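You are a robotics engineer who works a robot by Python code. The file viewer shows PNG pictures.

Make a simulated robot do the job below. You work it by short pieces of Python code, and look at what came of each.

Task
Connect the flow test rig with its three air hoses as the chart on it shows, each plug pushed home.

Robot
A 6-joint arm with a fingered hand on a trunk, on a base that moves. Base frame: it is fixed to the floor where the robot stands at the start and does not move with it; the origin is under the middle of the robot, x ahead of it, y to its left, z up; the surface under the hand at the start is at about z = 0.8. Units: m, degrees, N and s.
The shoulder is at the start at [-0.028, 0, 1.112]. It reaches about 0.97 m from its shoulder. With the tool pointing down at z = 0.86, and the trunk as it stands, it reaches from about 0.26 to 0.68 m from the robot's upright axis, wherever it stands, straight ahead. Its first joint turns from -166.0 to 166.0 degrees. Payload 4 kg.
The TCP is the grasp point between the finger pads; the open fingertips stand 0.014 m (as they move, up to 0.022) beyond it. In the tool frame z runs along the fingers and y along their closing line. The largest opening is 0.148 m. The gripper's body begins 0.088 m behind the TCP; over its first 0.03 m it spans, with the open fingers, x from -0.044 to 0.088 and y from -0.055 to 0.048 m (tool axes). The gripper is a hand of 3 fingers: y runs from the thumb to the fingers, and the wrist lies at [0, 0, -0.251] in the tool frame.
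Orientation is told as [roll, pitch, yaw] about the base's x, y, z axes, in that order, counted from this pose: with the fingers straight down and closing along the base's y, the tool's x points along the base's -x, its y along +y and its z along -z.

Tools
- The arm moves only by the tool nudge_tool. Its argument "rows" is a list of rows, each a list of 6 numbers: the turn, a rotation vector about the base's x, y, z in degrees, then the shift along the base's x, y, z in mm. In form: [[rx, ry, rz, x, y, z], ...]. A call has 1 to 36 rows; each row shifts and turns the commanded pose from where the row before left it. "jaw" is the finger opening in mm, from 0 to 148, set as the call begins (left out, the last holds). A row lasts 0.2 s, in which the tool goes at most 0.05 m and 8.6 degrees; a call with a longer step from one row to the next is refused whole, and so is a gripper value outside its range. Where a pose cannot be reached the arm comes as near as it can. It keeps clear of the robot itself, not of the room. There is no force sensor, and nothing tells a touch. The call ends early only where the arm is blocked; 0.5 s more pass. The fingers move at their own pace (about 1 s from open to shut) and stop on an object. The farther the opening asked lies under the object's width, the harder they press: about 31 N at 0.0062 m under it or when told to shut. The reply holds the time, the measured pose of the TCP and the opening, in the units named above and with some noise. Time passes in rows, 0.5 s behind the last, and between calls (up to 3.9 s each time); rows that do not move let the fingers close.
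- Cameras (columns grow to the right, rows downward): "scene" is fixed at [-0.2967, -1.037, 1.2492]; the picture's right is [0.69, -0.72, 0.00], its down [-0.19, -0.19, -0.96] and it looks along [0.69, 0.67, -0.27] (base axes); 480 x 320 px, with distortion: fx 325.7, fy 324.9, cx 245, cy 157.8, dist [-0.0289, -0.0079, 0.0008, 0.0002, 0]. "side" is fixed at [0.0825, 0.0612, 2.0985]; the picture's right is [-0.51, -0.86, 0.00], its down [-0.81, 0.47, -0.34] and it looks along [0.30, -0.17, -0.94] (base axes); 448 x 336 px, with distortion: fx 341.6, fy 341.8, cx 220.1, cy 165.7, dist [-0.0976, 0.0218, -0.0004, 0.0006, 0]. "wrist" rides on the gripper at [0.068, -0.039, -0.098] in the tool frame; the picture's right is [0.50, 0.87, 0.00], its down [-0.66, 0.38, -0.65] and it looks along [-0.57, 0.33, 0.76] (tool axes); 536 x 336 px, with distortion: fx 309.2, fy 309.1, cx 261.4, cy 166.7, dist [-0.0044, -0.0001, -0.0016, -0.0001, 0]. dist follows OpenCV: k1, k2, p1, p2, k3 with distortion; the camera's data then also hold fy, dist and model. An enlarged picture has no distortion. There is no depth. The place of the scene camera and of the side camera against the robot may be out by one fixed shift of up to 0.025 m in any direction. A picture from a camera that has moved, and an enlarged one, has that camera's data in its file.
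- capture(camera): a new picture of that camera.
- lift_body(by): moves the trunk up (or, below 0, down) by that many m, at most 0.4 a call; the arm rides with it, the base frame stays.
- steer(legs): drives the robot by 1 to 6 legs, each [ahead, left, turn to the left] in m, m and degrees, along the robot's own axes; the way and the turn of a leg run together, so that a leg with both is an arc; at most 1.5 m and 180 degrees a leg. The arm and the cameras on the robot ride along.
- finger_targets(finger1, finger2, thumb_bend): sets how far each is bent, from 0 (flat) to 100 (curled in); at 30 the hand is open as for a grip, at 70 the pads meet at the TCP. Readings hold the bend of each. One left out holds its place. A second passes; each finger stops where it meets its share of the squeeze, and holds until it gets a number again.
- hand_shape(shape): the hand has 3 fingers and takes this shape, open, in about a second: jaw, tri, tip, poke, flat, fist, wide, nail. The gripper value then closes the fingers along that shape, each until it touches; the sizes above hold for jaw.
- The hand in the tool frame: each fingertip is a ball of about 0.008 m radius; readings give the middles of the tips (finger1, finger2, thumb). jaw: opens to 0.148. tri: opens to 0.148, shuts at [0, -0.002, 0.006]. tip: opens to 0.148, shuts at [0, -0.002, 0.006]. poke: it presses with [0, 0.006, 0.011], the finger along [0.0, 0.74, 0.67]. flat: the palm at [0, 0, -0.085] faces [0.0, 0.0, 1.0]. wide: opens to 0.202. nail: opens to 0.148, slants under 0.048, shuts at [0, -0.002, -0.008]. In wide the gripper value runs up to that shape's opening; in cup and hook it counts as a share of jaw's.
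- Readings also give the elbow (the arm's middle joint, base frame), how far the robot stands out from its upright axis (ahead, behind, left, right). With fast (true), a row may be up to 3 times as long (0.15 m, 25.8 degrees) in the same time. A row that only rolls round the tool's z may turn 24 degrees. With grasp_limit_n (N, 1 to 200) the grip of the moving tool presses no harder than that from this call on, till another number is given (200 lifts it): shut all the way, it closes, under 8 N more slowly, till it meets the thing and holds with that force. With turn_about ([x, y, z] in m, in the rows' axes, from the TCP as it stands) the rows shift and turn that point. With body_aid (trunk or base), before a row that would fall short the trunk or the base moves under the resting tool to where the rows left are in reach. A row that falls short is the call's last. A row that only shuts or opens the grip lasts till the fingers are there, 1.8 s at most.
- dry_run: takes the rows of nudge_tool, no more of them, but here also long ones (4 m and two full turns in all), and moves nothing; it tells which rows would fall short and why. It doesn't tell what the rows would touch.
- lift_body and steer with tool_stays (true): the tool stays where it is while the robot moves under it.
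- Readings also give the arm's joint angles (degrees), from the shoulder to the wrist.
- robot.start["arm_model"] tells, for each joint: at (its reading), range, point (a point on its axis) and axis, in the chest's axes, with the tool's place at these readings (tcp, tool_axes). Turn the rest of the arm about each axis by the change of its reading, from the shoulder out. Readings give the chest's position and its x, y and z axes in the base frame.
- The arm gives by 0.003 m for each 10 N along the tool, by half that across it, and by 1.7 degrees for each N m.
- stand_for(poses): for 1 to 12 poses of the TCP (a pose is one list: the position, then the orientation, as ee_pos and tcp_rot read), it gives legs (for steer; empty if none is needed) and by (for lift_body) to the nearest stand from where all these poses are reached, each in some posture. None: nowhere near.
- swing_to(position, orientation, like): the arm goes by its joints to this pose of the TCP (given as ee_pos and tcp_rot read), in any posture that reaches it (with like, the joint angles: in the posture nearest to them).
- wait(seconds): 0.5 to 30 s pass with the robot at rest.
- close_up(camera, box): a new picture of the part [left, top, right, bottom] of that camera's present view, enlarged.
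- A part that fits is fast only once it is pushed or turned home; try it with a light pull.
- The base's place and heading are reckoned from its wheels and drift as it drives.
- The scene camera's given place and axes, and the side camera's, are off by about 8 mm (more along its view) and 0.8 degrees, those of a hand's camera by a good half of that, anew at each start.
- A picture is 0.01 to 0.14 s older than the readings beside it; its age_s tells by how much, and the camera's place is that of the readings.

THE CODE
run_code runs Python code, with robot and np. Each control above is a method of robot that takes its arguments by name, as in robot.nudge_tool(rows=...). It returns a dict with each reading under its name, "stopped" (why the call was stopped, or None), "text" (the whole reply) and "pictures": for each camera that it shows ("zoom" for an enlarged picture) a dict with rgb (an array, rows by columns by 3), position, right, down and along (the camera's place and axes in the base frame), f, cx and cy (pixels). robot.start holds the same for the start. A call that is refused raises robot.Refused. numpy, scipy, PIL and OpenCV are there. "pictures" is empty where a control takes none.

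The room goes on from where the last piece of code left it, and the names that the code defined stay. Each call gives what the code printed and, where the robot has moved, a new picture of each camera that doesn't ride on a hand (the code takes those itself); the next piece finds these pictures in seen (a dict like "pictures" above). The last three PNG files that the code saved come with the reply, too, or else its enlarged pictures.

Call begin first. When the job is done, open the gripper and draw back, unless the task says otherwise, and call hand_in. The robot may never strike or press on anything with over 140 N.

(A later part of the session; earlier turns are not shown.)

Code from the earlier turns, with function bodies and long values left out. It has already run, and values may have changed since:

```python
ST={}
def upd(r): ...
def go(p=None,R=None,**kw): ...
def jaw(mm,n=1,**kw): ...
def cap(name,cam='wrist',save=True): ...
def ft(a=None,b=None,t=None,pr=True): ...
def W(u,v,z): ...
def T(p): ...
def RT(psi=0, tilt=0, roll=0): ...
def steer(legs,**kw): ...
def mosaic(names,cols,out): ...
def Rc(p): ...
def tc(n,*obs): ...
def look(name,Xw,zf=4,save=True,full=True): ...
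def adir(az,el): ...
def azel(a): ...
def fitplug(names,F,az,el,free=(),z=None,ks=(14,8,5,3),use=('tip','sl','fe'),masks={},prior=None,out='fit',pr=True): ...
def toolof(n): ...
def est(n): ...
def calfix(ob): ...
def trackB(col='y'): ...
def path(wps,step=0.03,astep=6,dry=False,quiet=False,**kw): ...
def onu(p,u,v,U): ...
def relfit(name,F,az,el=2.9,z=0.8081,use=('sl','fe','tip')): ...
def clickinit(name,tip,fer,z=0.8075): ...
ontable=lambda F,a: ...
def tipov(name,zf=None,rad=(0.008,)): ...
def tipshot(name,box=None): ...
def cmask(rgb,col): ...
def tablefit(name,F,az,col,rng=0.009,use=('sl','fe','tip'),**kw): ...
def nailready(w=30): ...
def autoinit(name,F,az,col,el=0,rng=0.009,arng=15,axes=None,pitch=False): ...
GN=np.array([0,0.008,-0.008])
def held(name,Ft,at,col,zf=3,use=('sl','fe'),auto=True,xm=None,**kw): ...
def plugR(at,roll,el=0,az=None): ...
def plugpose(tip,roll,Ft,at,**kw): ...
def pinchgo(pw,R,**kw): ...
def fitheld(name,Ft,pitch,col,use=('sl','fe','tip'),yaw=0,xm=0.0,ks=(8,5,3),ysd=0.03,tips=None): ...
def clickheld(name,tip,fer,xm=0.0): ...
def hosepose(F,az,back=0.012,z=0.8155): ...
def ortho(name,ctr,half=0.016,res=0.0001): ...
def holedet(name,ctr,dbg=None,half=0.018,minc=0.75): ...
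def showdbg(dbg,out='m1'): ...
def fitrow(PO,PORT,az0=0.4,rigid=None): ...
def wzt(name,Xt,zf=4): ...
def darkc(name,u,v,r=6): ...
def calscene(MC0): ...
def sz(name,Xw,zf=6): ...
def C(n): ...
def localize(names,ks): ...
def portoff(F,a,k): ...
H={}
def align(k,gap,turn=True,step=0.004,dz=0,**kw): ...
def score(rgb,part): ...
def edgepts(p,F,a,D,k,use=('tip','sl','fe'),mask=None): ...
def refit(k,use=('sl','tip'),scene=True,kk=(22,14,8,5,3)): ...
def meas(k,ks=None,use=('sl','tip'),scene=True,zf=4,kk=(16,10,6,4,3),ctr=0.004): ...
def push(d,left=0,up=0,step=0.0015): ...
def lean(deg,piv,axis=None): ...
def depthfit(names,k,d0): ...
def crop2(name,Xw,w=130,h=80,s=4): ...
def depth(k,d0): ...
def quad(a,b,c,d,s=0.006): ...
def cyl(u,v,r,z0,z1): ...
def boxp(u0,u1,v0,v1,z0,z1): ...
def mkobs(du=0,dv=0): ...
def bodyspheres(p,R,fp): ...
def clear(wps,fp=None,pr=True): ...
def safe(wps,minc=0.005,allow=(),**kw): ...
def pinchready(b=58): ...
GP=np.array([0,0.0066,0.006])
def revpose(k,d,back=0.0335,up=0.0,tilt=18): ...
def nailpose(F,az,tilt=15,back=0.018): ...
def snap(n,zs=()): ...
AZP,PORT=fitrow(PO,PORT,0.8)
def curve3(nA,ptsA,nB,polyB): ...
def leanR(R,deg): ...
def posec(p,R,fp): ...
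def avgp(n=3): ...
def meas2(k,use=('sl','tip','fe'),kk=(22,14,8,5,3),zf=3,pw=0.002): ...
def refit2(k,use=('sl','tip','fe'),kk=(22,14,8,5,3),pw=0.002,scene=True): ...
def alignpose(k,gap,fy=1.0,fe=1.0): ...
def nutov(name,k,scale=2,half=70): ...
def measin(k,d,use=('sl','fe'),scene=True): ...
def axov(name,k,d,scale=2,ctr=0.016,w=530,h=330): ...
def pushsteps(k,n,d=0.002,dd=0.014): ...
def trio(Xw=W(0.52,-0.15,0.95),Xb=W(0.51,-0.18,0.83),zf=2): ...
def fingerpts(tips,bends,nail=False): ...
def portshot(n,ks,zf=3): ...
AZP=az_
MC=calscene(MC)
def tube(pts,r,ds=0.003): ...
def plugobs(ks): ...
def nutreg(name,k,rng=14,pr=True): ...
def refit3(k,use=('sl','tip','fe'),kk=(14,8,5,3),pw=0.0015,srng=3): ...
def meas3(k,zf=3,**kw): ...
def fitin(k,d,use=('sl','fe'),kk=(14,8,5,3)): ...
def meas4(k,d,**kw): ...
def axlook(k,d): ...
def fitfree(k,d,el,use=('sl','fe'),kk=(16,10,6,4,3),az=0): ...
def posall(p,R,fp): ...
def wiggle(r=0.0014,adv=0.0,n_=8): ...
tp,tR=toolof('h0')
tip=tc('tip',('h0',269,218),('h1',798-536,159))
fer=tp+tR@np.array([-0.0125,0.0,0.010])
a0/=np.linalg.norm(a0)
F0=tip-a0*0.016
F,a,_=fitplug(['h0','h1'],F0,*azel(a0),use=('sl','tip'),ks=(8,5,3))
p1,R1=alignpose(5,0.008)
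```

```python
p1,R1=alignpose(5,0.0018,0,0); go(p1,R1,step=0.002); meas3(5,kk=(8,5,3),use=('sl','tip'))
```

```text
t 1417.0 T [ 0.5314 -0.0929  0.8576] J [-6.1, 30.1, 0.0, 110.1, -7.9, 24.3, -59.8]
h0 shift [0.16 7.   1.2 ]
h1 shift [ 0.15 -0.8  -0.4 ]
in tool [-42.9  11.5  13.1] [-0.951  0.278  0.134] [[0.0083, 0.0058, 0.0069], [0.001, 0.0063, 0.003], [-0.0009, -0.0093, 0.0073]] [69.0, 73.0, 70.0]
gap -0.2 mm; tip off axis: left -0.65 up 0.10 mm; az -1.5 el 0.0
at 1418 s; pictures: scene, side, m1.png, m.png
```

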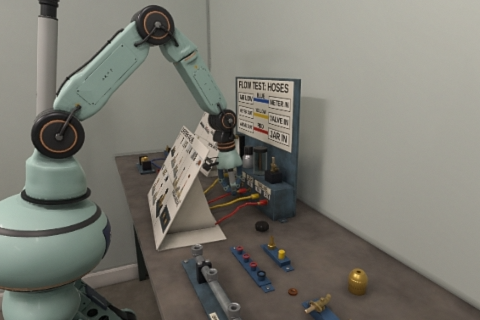

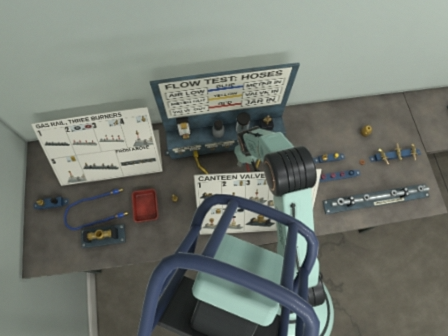

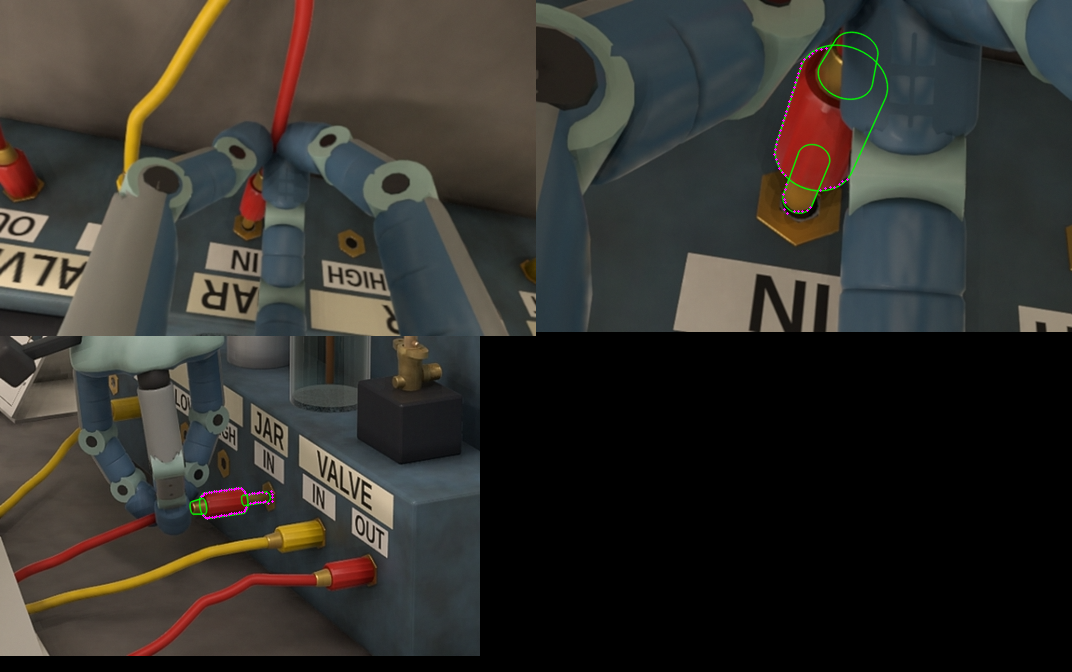

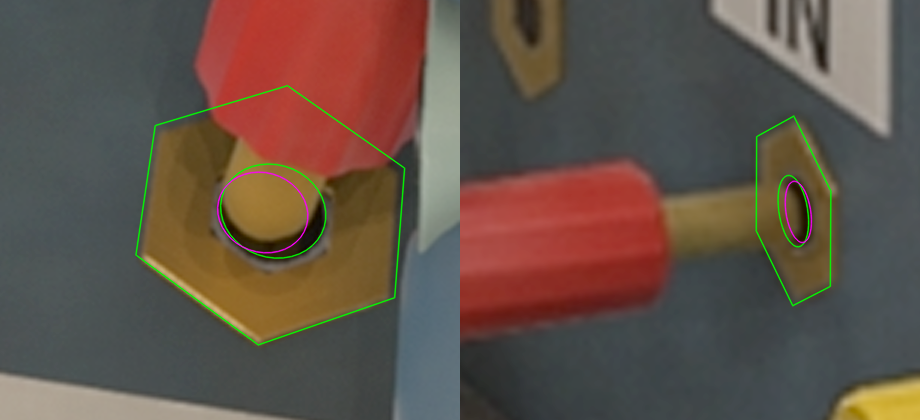

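```python
push(0.0015,left=0.0003,step=0.0008); push(0.004,step=0.001); d=meas4(5,0.0055)
```

```text
t 1418.0 T [ 0.5311 -0.0929  0.8576] J [-6.1, 30.1, 0.0, 110.2, -7.9, 24.2, -59.7]
t 1419.1 T [ 0.5344 -0.0912  0.8575] J [-6.1, 30.6, 0.0, 109.4, -7.8, 24.5, -59.8]
h0 shift [ 0.16  4.2  -3.4 ]
h1 shift [ 0.16 -1.   -0.2 ]
depth 3.6 az -1.0 el 0.4 in tool [-43.6  12.5  12.6] [[0.0083, 0.0058, 0.0069], [0.001, 0.0063, 0.003]]
at 1420 s; pictures: scene, side, m.png
```

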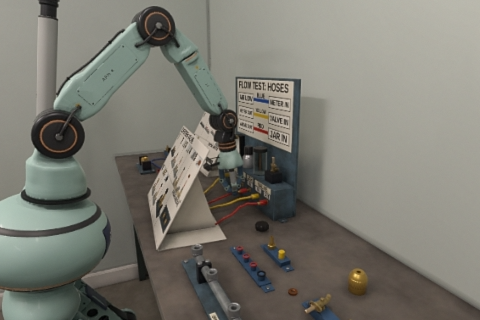

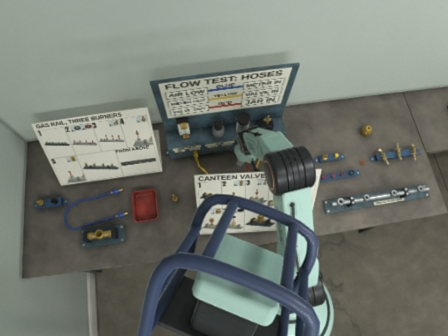

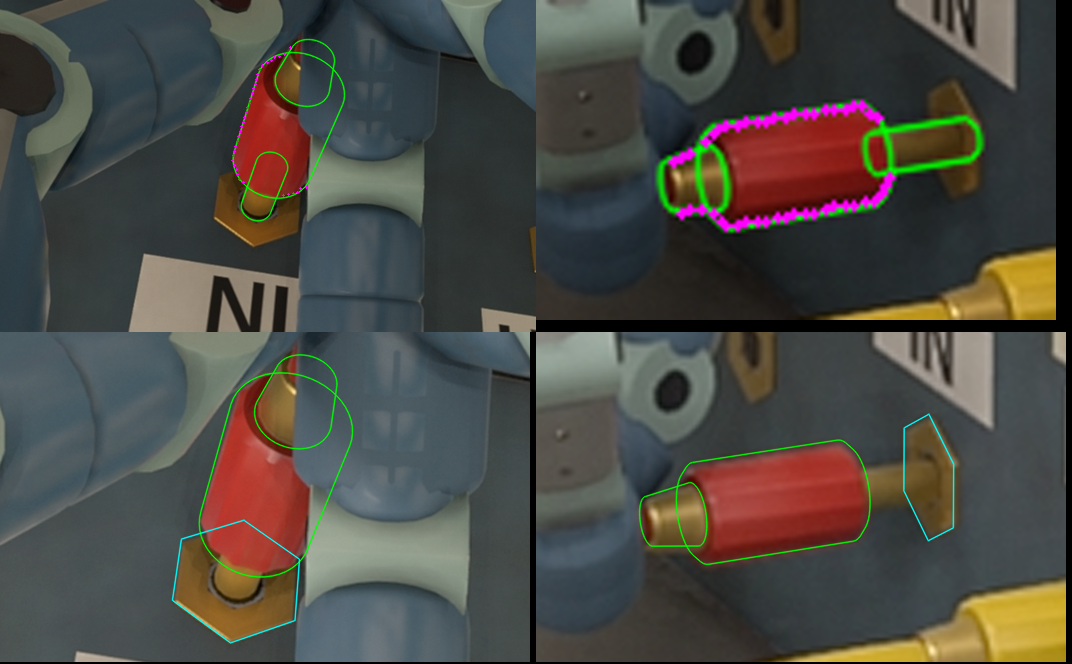

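```python
n=adir(AZP,0); e=avgp(2)-ST['cp']; print(T(e))
clear([(ST['cp']+e+n*0.015,None)])
push(0.003,step=0.001); d=meas4(5,0.006)
wiggle(0.001,0.0015); push(0.001); d=meas4(5,d+0.002); print('lag',T(ST['cp']-avgp(2))*1000)
```

```text
[ 0.0029 -0.001   0.0014]
clearance mm {'rig': (-3, 'finger'), 'shelf': (6, 'finger'), 'yhose': (19, 'finger')}
t 1421.5 T [ 0.5374 -0.0914  0.8572] J [-6.1, 31.0, 0.0, 108.6, -7.6, 25.0, -60.0]
h0 shift [0.16 9.4  3.  ]
h1 shift [ 0.15 -1.   -0.2 ]
depth 6.2 az -1.8 el 0.8 in tool [-42.5  10.8  12.9] [[0.0083, 0.0058, 0.0069], [0.001, 0.0063, 0.003]]
t 1426.2 T [ 0.5396 -0.0925  0.8573] J [-5.9, 30.9, 0.0, 108.5, -7.5, 25.1, -60.2]
t 1426.7 T [ 0.54   -0.092   0.8575] J [-6.0, 31.0, 0.0, 108.3, -7.5, 25.2, -60.2]
h0 shift [ 0.15 -1.    7.8 ]
h1 shift [ 0.16 -1.   -0.2 ]
depth 6.4 az -1.0 el 0.2 in tool [-40.4  12.4  13.9] [[0.0083, 0.0058, 0.0069], [0.001, 0.0063, 0.003]]
lag [-2.7323  2.0503 -1.6769]
at 1428 s; pictures: scene, side, m.png
```

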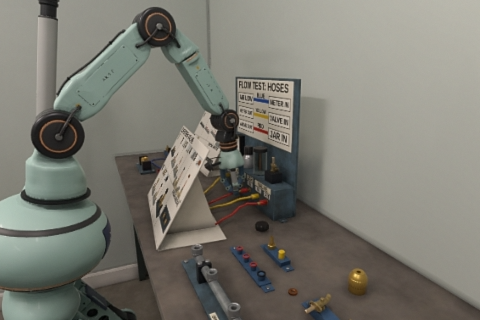

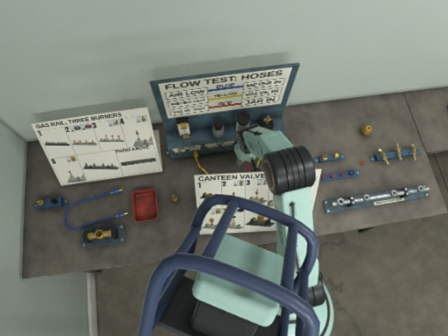

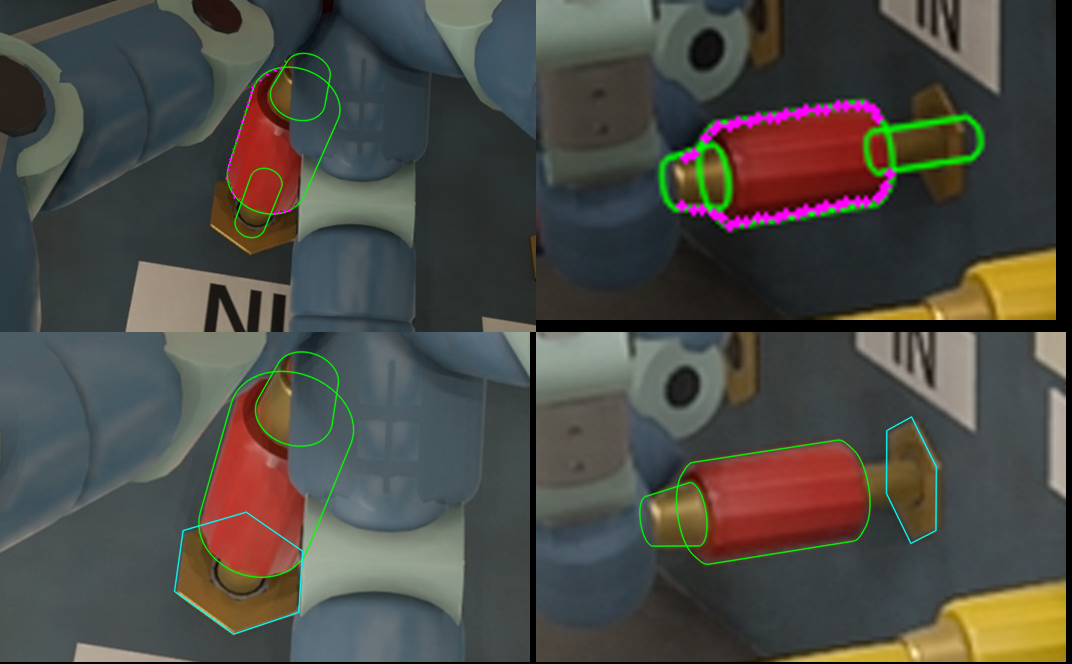

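```python
wiggle(0.0012,0.0015); push(0.001); d=meas4(5,d+0.001); print('lag',T(ST['cp']-avgp(2))*1000, ST['r']['fingertips'],ST['r']['bend'])
```

```text
t 1432.7 T [ 0.54   -0.0929  0.859 ] J [-5.8, 31.1, 0.0, 108.0, -7.4, 25.4, -60.5]
t 1433.2 T [ 0.5412 -0.0914  0.8584] J [-6.0, 31.2, 0.0, 107.9, -7.5, 25.4, -60.3]
h0 shift [0.13 0.6  3.6 ]
h1 shift [ 0.15 -1.   -0.2 ]
depth 8.5 az -2.6 el 1.1 in tool [-41.   12.7  13.8] [[0.0083, 0.0058, 0.0069], [0.001, 0.0063, 0.003]]
lag [-1.9942  1.3746 -2.2269] [[0.0083, 0.0058, 0.0069], [0.001, 0.0063, 0.003], [-0.0009, -0.0093, 0.0073]] [68.0, 73.0, 70.0]
at 1435 s; pictures: scene, side, m.png
```

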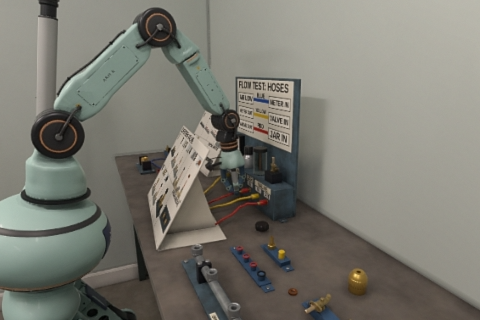

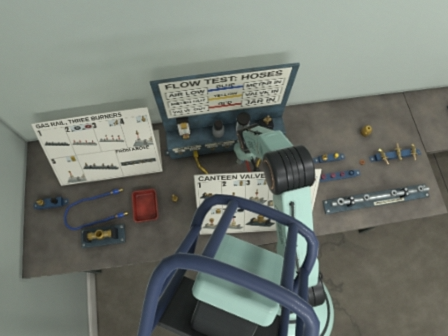

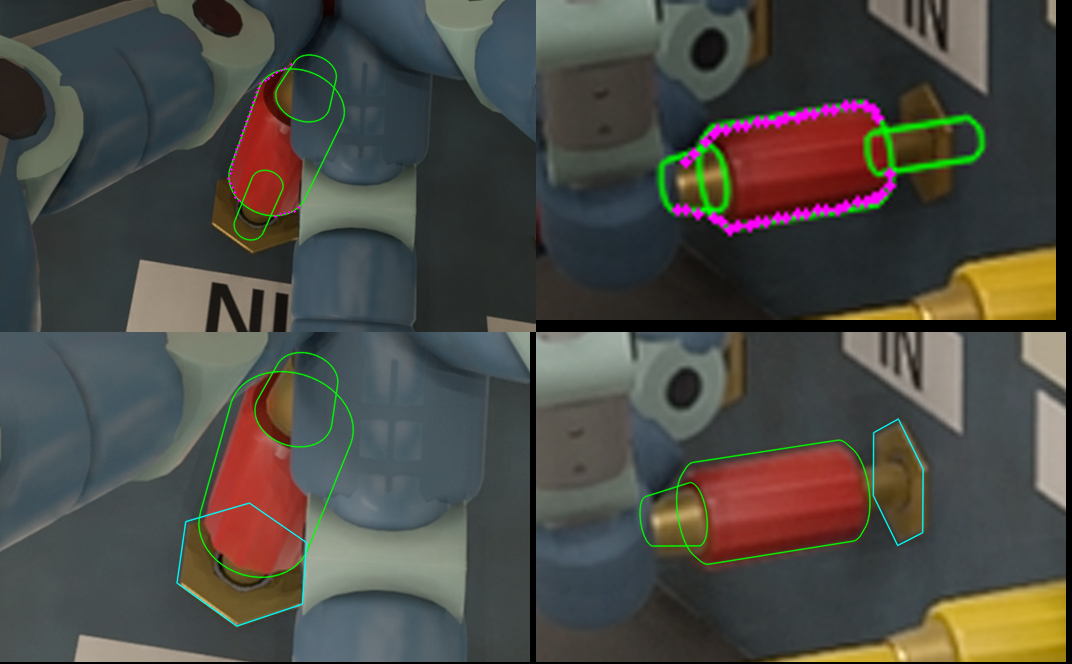

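```python
e=np.array(W(0.0025,-0.001,0.0018)); clear([(ST['cp']+e+n*0.001,None)])
push(0.0,left=-0.0012,up=0.0005); wiggle(0.001,0.0015); push(0.001); d=meas4(5,d+0.002); print('lag',T(ST['cp']-avgp(2))*1000, ST['r']['fingertips'],ST['r']['bend'])
cap('a1',save=False); sz('a2',W(0.57,-0.08,0.89),5); mosaic(['a1','a2'],2,'m1')
```

```text
clearance mm {'rig': (3, 'finger'), 'shelf': (12, 'finger'), 'yhose': (21, 'finger')}
t 1435.6 T [ 0.5415 -0.093   0.8577] J [-5.7, 31.2, 0.0, 107.8, -7.3, 25.6, -60.6]
t 1440.1 T [ 0.5437 -0.094   0.8578] J [-5.7, 31.3, 0.0, 107.6, -7.3, 25.7, -60.7]
t 1440.6 T [ 0.5437 -0.0939  0.8591] J [-5.7, 31.4, 0.0, 107.2, -7.2, 25.9, -60.9]
h0 shift [0.1 2.6 1. ]
h1 shift [ 0.15 -0.8  -0.4 ]
depth 10.4 az 0.3 el -0.1 in tool [-39.8  13.8  13.7] [[0.0083, 0.0058, 0.0069], [0.001, 0.0063, 0.003]]
lag [-1.5281  2.6178 -2.5769] [[0.0083, 0.0058, 0.0069], [0.001, 0.0063, 0.003], [-0.0009, -0.0093, 0.0073]] [68.0, 73.0, 70.0]
at 1443 s; pictures: scene, side, m.png, m1.png
```

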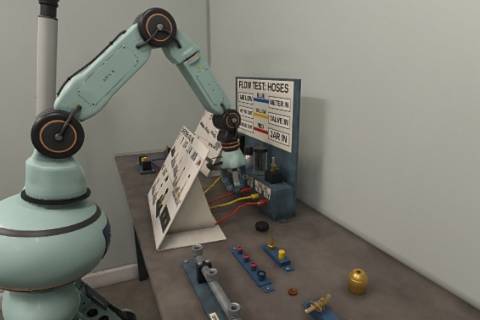

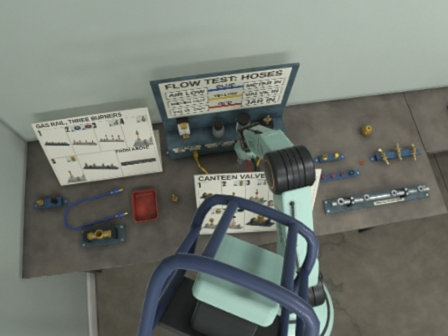

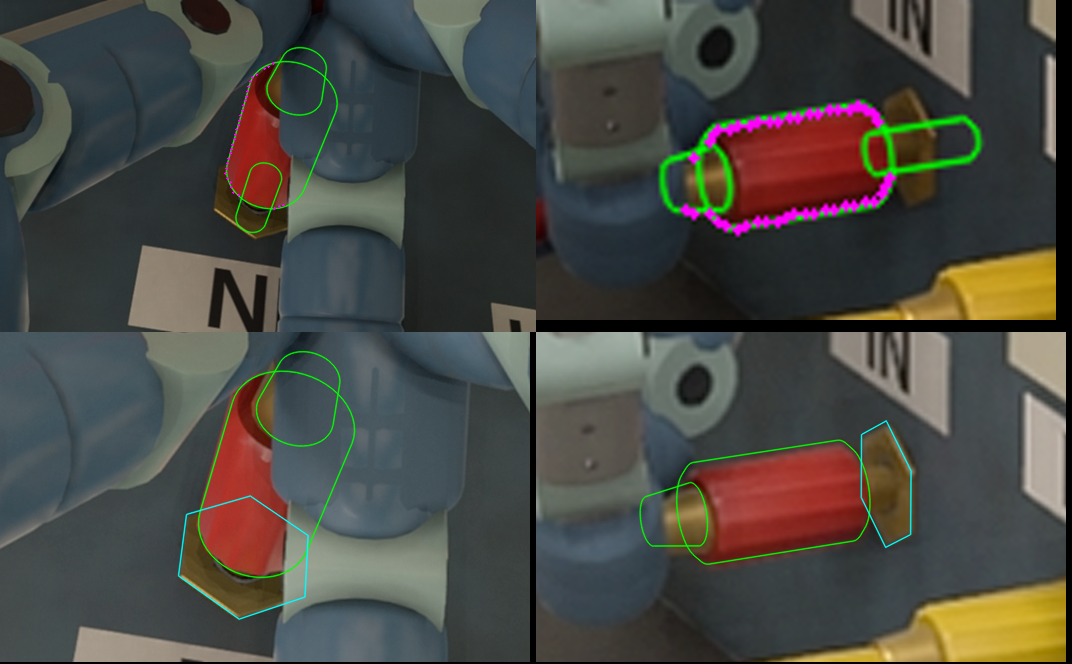

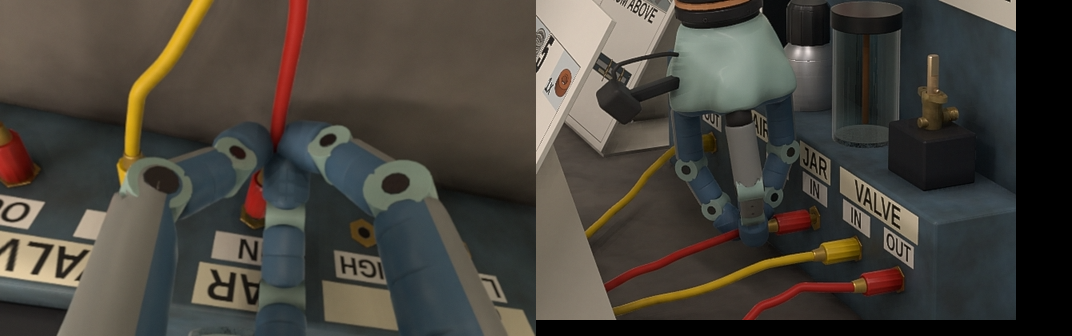

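```python
push(-0.0012,step=0.001)
ft(None,None,66); ft(None,None,62)
upd(robot.wait(seconds=0.5)); print(ST['r']['fingertips'])
wzt('g0',[-0.02,0.003,0.008],3)
push(-0.006,left=0.005,step=0.002)
wzt('g1',[-0.02,0.003,0.008],3); sz('g2',PORT[5]-n*0.03,6); print(ST['r']['fingertips'])
mosaic(['g0','g1','g2'],2,'m')
```

```text
t 1443.1 T [ 0.5441 -0.0942  0.8592] J [-5.6, 31.2, 0.0, 107.6, -7.2, 25.6, -60.9]
(None, None, 66) 0.0036 [71.0, 74.0, 65.0] [[0.0087, -0.002, 0.0055], [0.0013, 0.0001, 0.0022], [0.0007, -0.0185, 0.0061]] None
(None, None, 62) 0.0036 [72.0, 75.0, 63.0] [[0.0071, -0.005, 0.0045], [0.0009, -0.0027, 0.0005], [-0.0003, -0.0227, 0.006]] None
[[0.0071, -0.005, 0.0045], [0.0009, -0.0027, 0.0005], [-0.0003, -0.0227, 0.006]]
t 1446.9 T [ 0.5409 -0.0891  0.8602] J [-6.4, 30.9, 0.0, 108.3, -7.7, 25.0, -59.8]
[[0.0064, -0.0079, 0.0036], [-0.0002, -0.0057, 0.0], [0.0001, -0.0233, 0.0059]]
at 1447 s; pictures: scene, side, m.png
```

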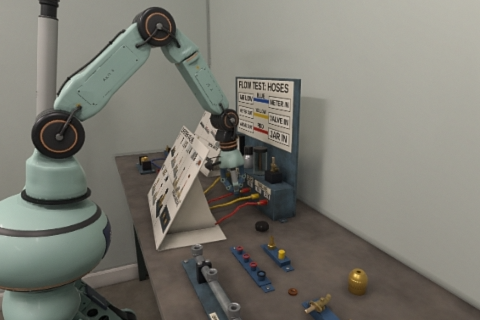

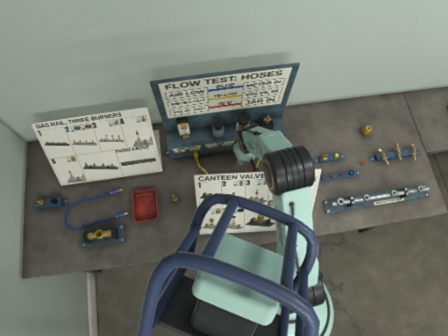

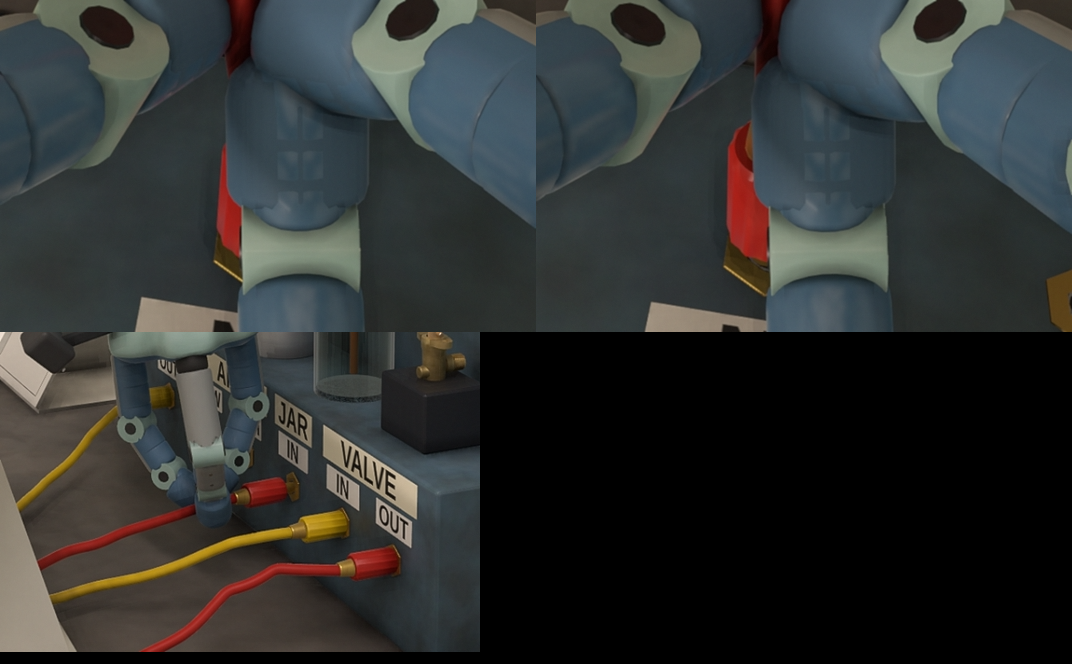

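```python
ft(70,71,None); ft(66,68,None)
wzt('g0',[-0.02,0.0,0.008],3); sz('g2',PORT[5]-n*0.03,6)
mosaic(['g0','g2'],2,'m')
```

```text
(70, 71, None) 0.0132 [70.0, 71.0, 63.0] [[0.0077, 0.0042, 0.0059], [-0.0039, 0.003, 0.0034], [0.0001, -0.0233, 0.0059]] None
(66, 68, None) 0.0187 [66.0, 68.0, 63.0] [[0.0129, 0.0084, 0.0062], [-0.0116, 0.0063, 0.0061], [0.0001, -0.0233, 0.0059]] None
at 1449 s; pictures: scene, side, m.png
```

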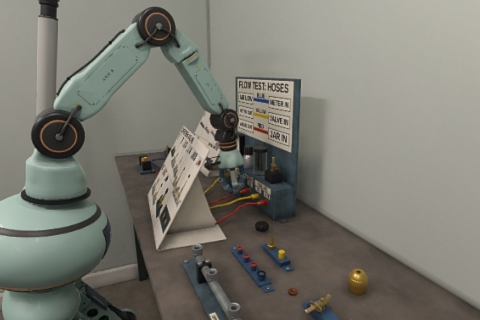

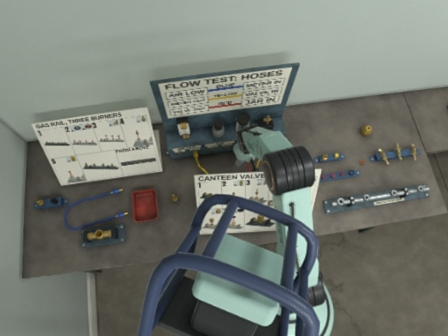

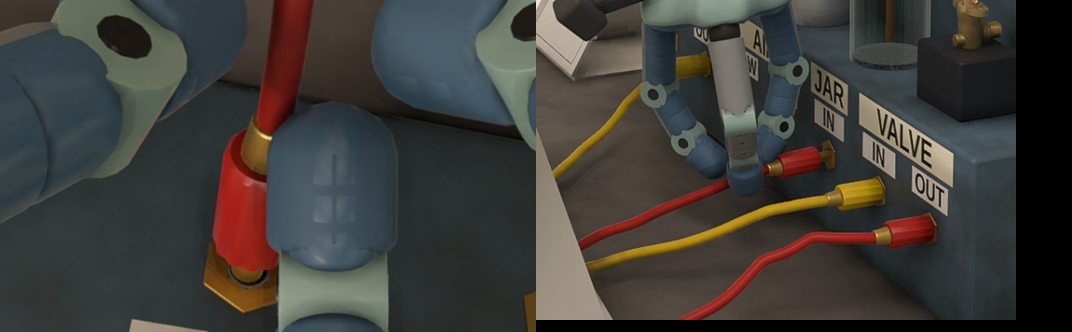

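```python
w=[(ST['cp']-n*0.006+[0,0,0.012],None),(W(0.52,-0.09,0.90),RT(80,0))]
safe(w,step=0.008,minc=0.0)
d=depth(5,0.010); plugobs([2,5,6,7])
```

```text
clearance mm {'rig': (5, 'finger'), 'shelf': (16, 'finger'), 'yhose': (18, 'finger')}
every row is in reach
t 1451.1 T [ 0.5226 -0.0929  0.9017] J [-4.7, 27.2, 0.0, 104.7, -0.4, 39.7, -74.3]
depth 7.5 mm (sleeve to nut 8.5) dz -1.0 tcp [ 0.523  -0.0929  0.9013] cmd [ 0.52 -0.09  0.9 ] [[0.0129, 0.0084, 0.0062], [-0.01, 0.0057, 0.0058], [0.0001, -0.0233, 0.0059]]
at 1452 s; pictures: scene, side, m1.png
```

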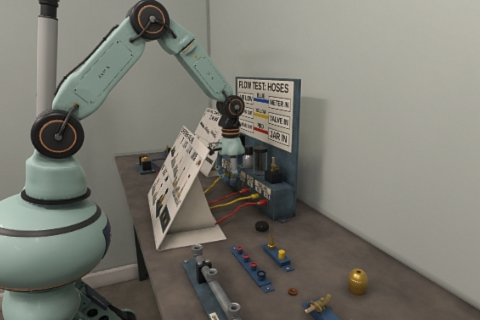

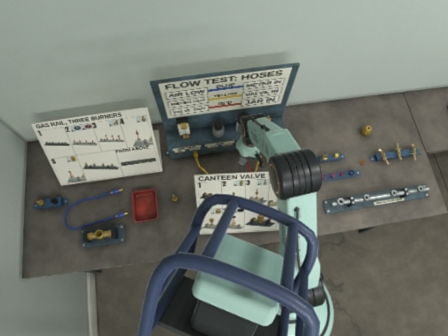

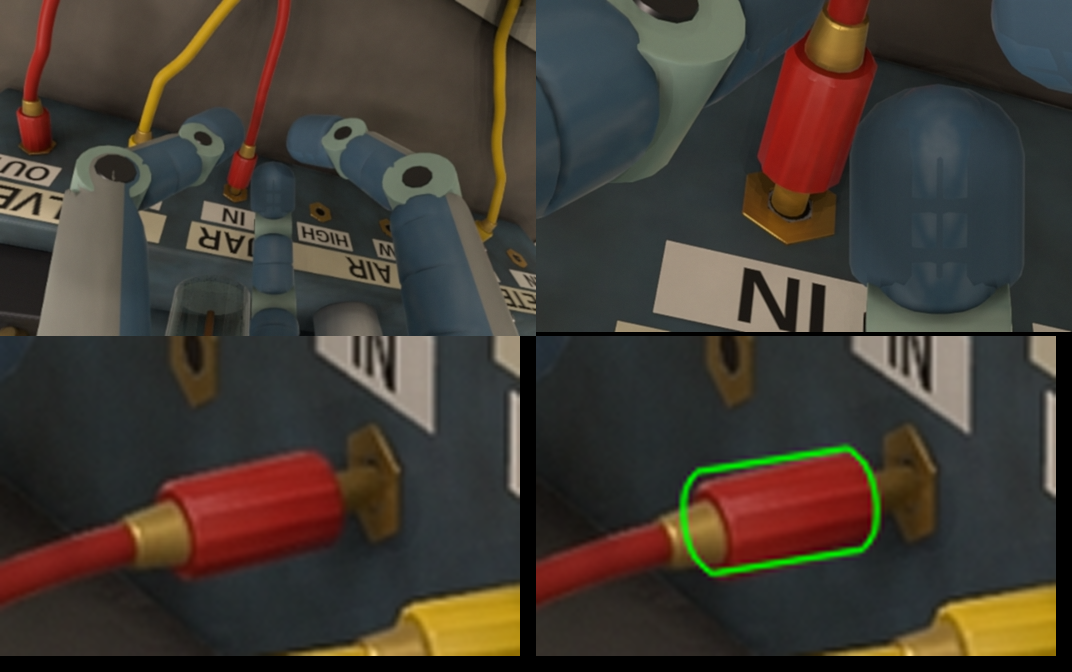

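```python
safe([(W(0.516,-0.07,0.93),RT(70,0))],step=0.015)
steer([[0,0.145,0]],tool_stays=True)
jaw(40,2,grasp_limit_n=200)
PO=[]
for i,(v,ps,z) in enumerate([(-0.06,80,0.90),(-0.03,70,0.895),(-0.01,90,0.90)]):
    safe([(W(0.512,v,z),RT(ps,0))],step=0.015,astep=7); portshot('q%d'%i,[1,3,4])
mosaic(['q0','q1','q2'],2,'m')
az_,PN=fitrow(PO,PORT,AZP)
```

```text
clearance mm {'sign': (13, 'camera')}
every row is in reach
t 1452.7 T [ 0.5183 -0.0718  0.9334] J [-7.5, 23.9, 0.0, 104.4, -1.6, 43.4, -60.9]
t 1456.2 p [0.4508, -0.2617, 0.9343] rot [0.0, 0.0, -42.0] w 0.0187 J [9.8, 24.3, 0.0, 103.6, 2.0, 43.9, -80.8] stop None
base [0.0493 0.0058] 0.5 stands [0.522, 0.286, 0.358, 0.26] tcp [ 0.516  -0.0738  0.9343]
clearance mm {'sign': (15, 'camera'), 'shelf': (22, 'finger')}
every row is in reach
t 1458.1 T [ 0.513  -0.0581  0.8994] J [7.9, 27.3, 0.0, 105.5, 1.7, 39.1, -88.8]
q0 3 [-0.   1.2 -2.1] 0.93
clearance mm {'sign': (24, 'camera'), 'rig': (24, 'finger'), 'shelf': (20, 'finger')}
every row is in reach
t 1459.5 T [ 0.5139 -0.0277  0.8954] J [4.5, 27.4, 0.0, 106.1, 0.8, 38.3, -74.8]
q1 3 [ 0.   1.  -0.7] 0.94
clearance mm {'sign': (25, 'camera'), 'shelf': (19, 'finger')}
every row is in reach
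t 1461.0 T [ 0.5119 -0.008   0.9004] J [2.0, 26.6, 0.0, 106.6, 0.1, 38.5, -91.6]
q2 1 [-0.   0.4 -0.5] 0.87
row [0.5904 0.8498 0.6518 0.164  0.0324] sd [0.0029 0.0026 0.5442 0.0042 0.002 ] rms 0.07
{1: [0.5896, 0.164, 0.8498], 2: [0.5903, 0.104, 0.8498], 3: [0.5911, 0.0324, 0.8498], 4: [0.5918, -0.0268, 0.8498], 5: [0.5925, -0.0919, 0.8498], 6: [0.5933, -0.1561, 0.8498], 7: [0.594, -0.2162, 0.8498]}
at 1462 s; pictures: scene, side, m.png
```

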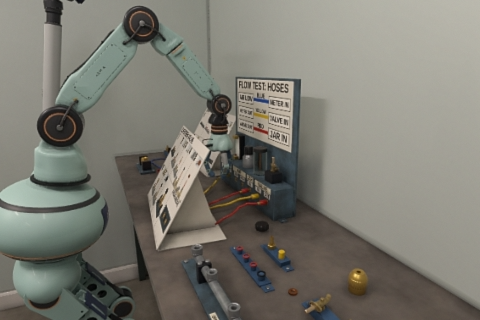

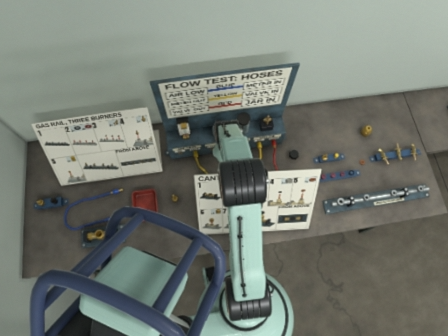

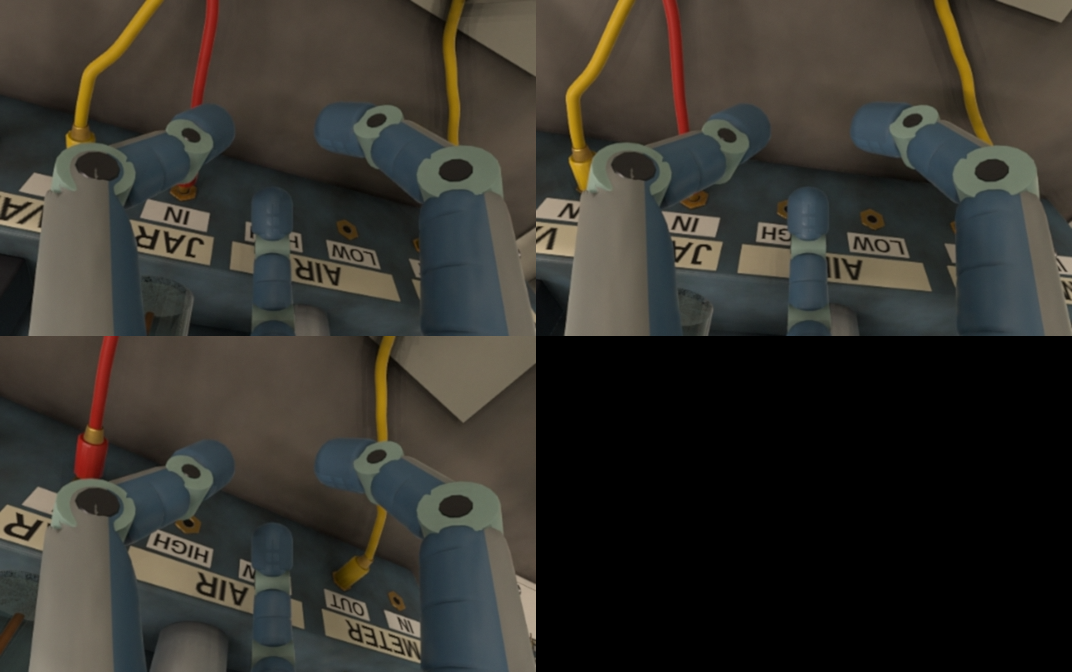

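```python
for i,(v,ps,z) in enumerate([(-0.085,85,0.90),(-0.04,88,0.89),(-0.085,70,0.895)]):
    safe([(W(0.512,v,z),RT(ps,0))],step=0.015,astep=7); portshot('q%d'%(i+3),[1,3,4])
jaw(12,2)
safe([(W(0.535,-0.03,0.90),RT(5,12))],step=0.015,astep=7); portshot('q6',[1,3,4])
mosaic(['q3','q4','q5','q6'],2,'m')
az_,PN=fitrow(PO,PORT,AZP)
```

```text
clearance mm {'shelf': (23, 'finger')}
every row is in reach
t 1463.0 T [ 0.5126 -0.0849  0.9002] J [11.2, 27.6, 0.0, 104.7, 3.0, 39.7, -98.1]
q3 3 [ 0.   0.6 -0.7] 0.91
clearance mm {'rig': (24, 'finger'), 'shelf': (24, 'finger')}
every row is in reach
t 1464.7 T [ 0.5115 -0.0393  0.8894] J [5.7, 27.9, 0.0, 106.5, 1.2, 37.4, -94.4]
q4 3 [ 0.   0.9 -0.4] 0.92
q4 4 [ 0.   0.6 -0.6] 0.93
clearance mm {'rig': (24, 'finger'), 'shelf': (17, 'finger')}
every row is in reach
t 1466.3 T [ 0.5116 -0.0848  0.8932] J [11.2, 28.2, 0.0, 105.0, 3.0, 38.9, -83.2]
q5 3 [ 0.   1.8 -0.9] 0.93
q5 4 [-0.   1.  -0.8] 0.94
clearance mm {'shelf': (22, 'finger')}
every row is in reach
t 1470.5 T [ 0.5359 -0.0281  0.9002] J [5.3, 24.5, 0.0, 112.3, 6.7, 23.2, -15.8]
q6 3 [-0.  -0.  -0.7] 0.96
row [ 0.5898  0.851   0.7833  0.1621  0.0316 -0.0279] sd [0.0012 0.0011 0.2704 0.0023 0.0008 0.0005] rms 0.13
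{1: [0.5884, 0.1621, 0.851], 2: [0.5892, 0.1027, 0.851], 3: [0.5901, 0.0316, 0.851], 4: [0.591, -0.0279, 0.851], 5: [0.5919, -0.0932, 0.851], 6: [0.5927, -0.1574, 0.851], 7: [0.5935, -0.2175, 0.851]}
at 1471 s; pictures: scene, side, m.png
```

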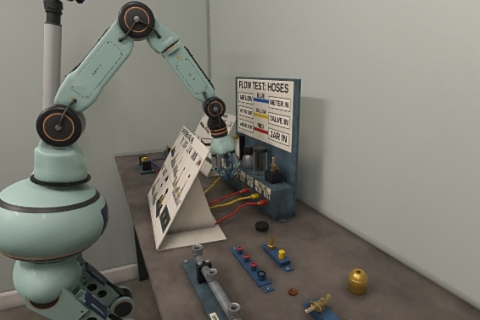

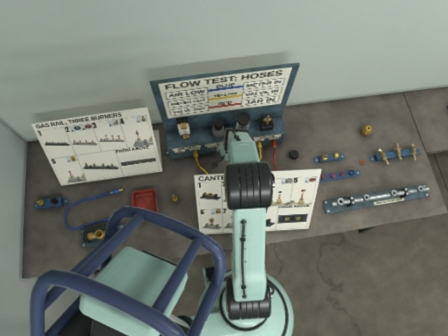

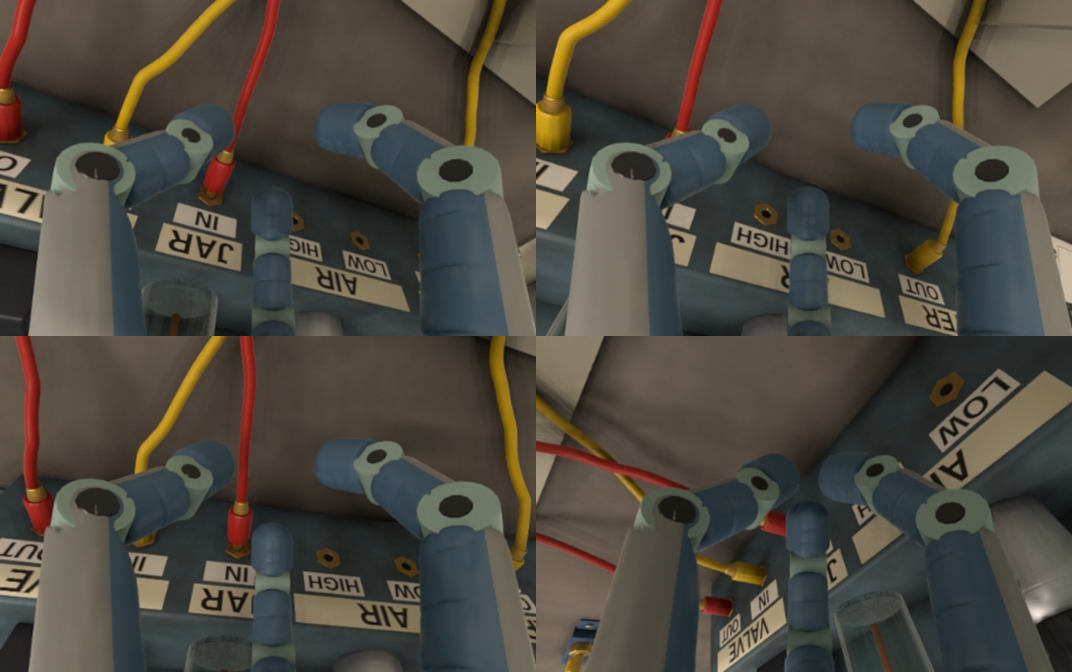

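```python
PORT.update(PN); AZP=az_; MC=calscene(MC); mkobs(0.0024,-0.0042); plugobs([2,5,6,7])
print('GP',GP,'GN',GN, ST['r'].get('shape'))
safe([(W(0.516,-0.07,0.95),RT(0,0))],step=0.015,astep=7)
pinchready(62)
p1,R1=revpose(5,0.0075,back=0.027,up=0.04)
w=[(W(0.516,-0.08,0.95),RT(-60,0)),(W(0.516,-0.09,0.95),RT(-120,0)),(W(0.516,-0.093,0.95),RT(-179,0)),(p1,R1)]
clear(w); path(w,dry=True); print(T(p1))
```

```text
scene [28.5237 -1.5974 12.6914] [ 1.0708 -0.4882 -0.2112] [ 0.3  1.  -0.4 -1.   0.1 -0.2 -0.1 -0.2  0.1  0.5]
GP [0.     0.0066 0.006 ] GN [ 0.     0.008 -0.008] tip
every row is in reach
t 1472.5 T [ 0.5161 -0.0703  0.9482] J [9.5, 22.7, 0.0, 103.5, 2.1, 45.3, -10.4]
[62.0, 62.0, 98.0] [[0.0199, 0.0111, 0.0059], [-0.0198, 0.0114, 0.0063], [-0.0001, 0.0281, -0.0387]]
clearance mm {'shelf': (11, 'finger')}
every row is in reach
[ 0.5608 -0.0936  0.8988]
at 1476 s; pictures: scene, side
```

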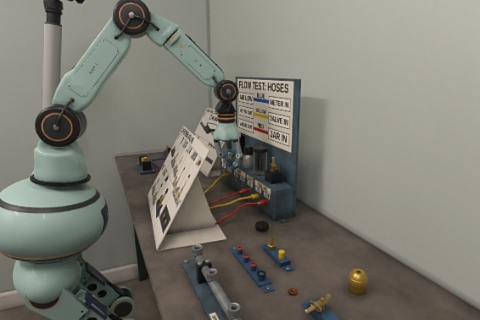

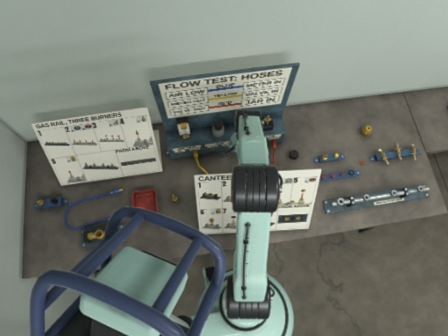

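```python
p1,R1=revpose(5,0.0075,back=0.033,up=0.04); p2,R2=revpose(5,0.0075,back=0.033,up=0.022)
w=[(W(0.516,-0.08,0.95),RT(-60,0)),(W(0.516,-0.09,0.95),RT(-120,0)),(W(0.516,-0.093,0.95),RT(-179,0)),(p1,R1),(p2,R2)]
safe(w,step=0.012,astep=8,allow=('plugs',))
d,o=measin(5,0.0075)
```

```text
clearance mm {'shelf': (13, 'finger'), 'plugs': (20, 'finger'), 'yhose': (25, 'finger')}
every row is in reach
t 1483.1 T [ 0.5554 -0.0928  0.8808] J [13.0, 27.9, 0.0, 112.0, 22.9, 15.6, 145.8]
ports seen [] dp [0. 0. 0.]
depth 6.4 az 1.4 el 3.8 | grip point is: ahead -1.3 left -0.5 up -26.5 [[0.0189, 0.0111, 0.0058], [-0.0195, 0.0107, 0.006], [-0.0002, 0.0277, -0.0385]] lag [-0.5 -1.  -0.1]
at 1484 s; pictures: scene, side, m1.png
```

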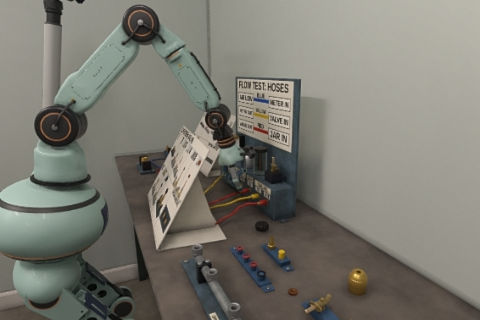

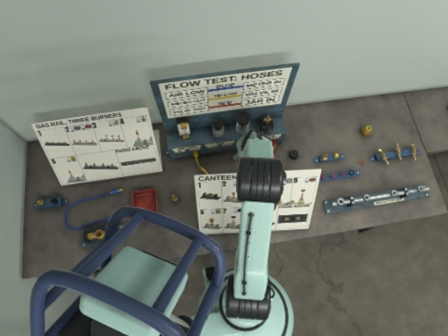

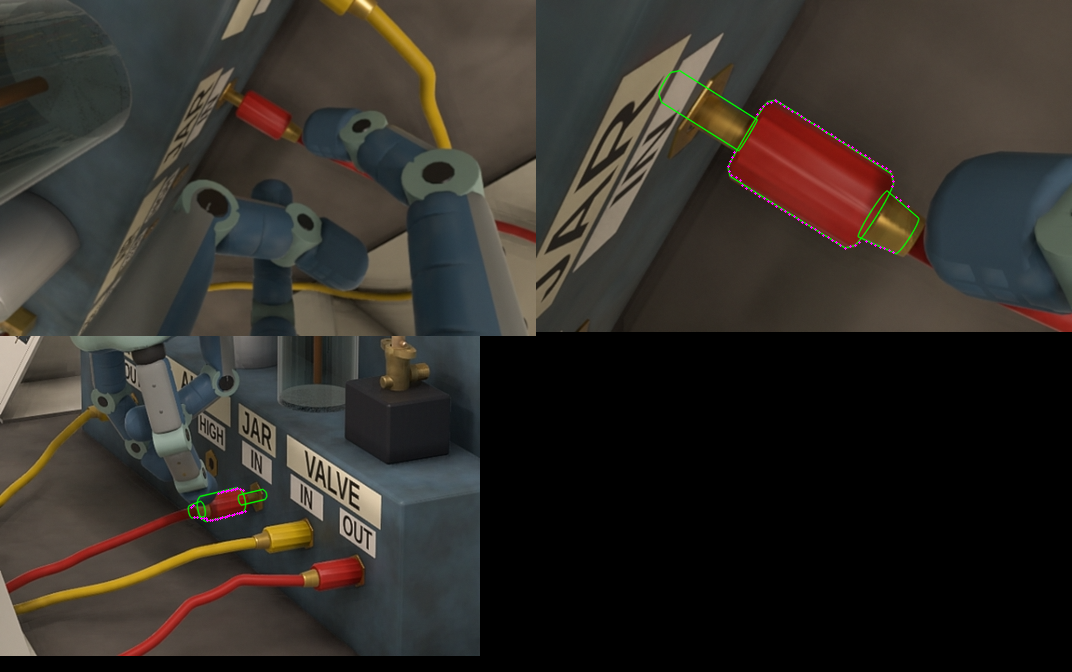

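```python
n=adir(AZP,0); lat=np.cross([0,0,1.],n)
go(ST['cp']+n*(-0.0013)+lat*(-0.0005)+[0,0,-0.0255],None,step=0.004)
ft(65.5,65.5); axlook(5,0.0064); print(T(avgp(2)))
```

```text
t 1485.4 T [ 0.554  -0.0946  0.8559] J [13.2, 31.1, 0.0, 112.1, 29.0, 12.6, 139.4]
(65.5, 65.5, None) 0.0353 [65.0, 65.0, 100.0] [[0.0157, 0.0092, 0.0059], [-0.0151, 0.0088, 0.0057], [0.0002, 0.0274, -0.0378]] None
tips [[0.0157, 0.0092, 0.0059], [-0.0151, 0.0088, 0.0057]] [65.0, 65.0, 99.0] cmd [ 0.5535 -0.0942  0.8553] lag [-0.5  0.4 -0.6]
[ 0.5539 -0.0946  0.8559]
at 1489 s; pictures: scene, side, m.png
```

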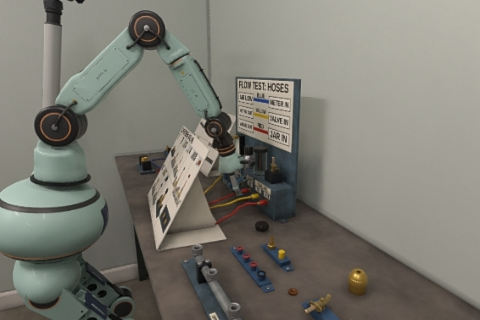

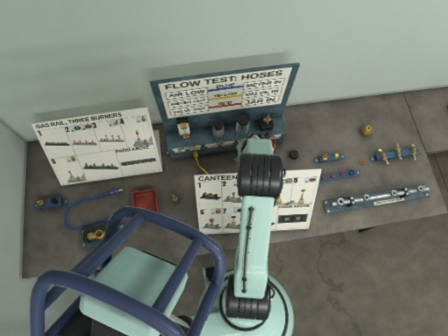

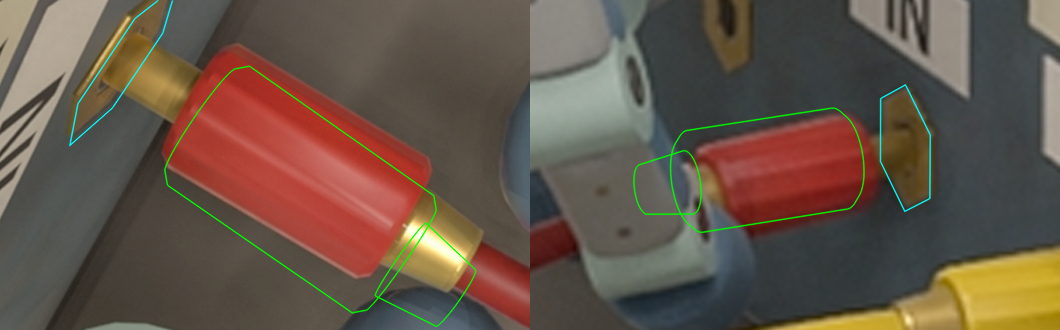

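```python
ft(67.5,67.5); cap('c0',save=False); look('c1',PORT[5]-n*0.035,3,save=False)
ft(69,69); look('c2',PORT[5]-n*0.035,3,save=False); sz('c3',PORT[5]-n*0.03,6)
mosaic(['c0','c1','c2','c3'],2,'m1'); axlook(5,0.0075)
```

```text
(67.5, 67.5, None) 0.0357 [67.0, 67.0, 100.0] [[0.0128, 0.0071, 0.0058], [-0.0125, 0.0073, 0.0062], [0.0, 0.0281, -0.0395]] None
(69, 69, None) 0.0368 [69.0, 68.0, 100.0] [[0.0092, 0.0041, 0.0057], [-0.0099, 0.0032, 0.0061], [0.0, 0.0281, -0.0395]] None
tips [[0.0092, 0.0041, 0.0057], [-0.0099, 0.0032, 0.0061]] [69.0, 68.0, 100.0] cmd [ 0.5535 -0.0942  0.8553] lag [ 0.4  0.7 -0.4]
at 1493 s; pictures: scene, side, m1.png, m.png
```

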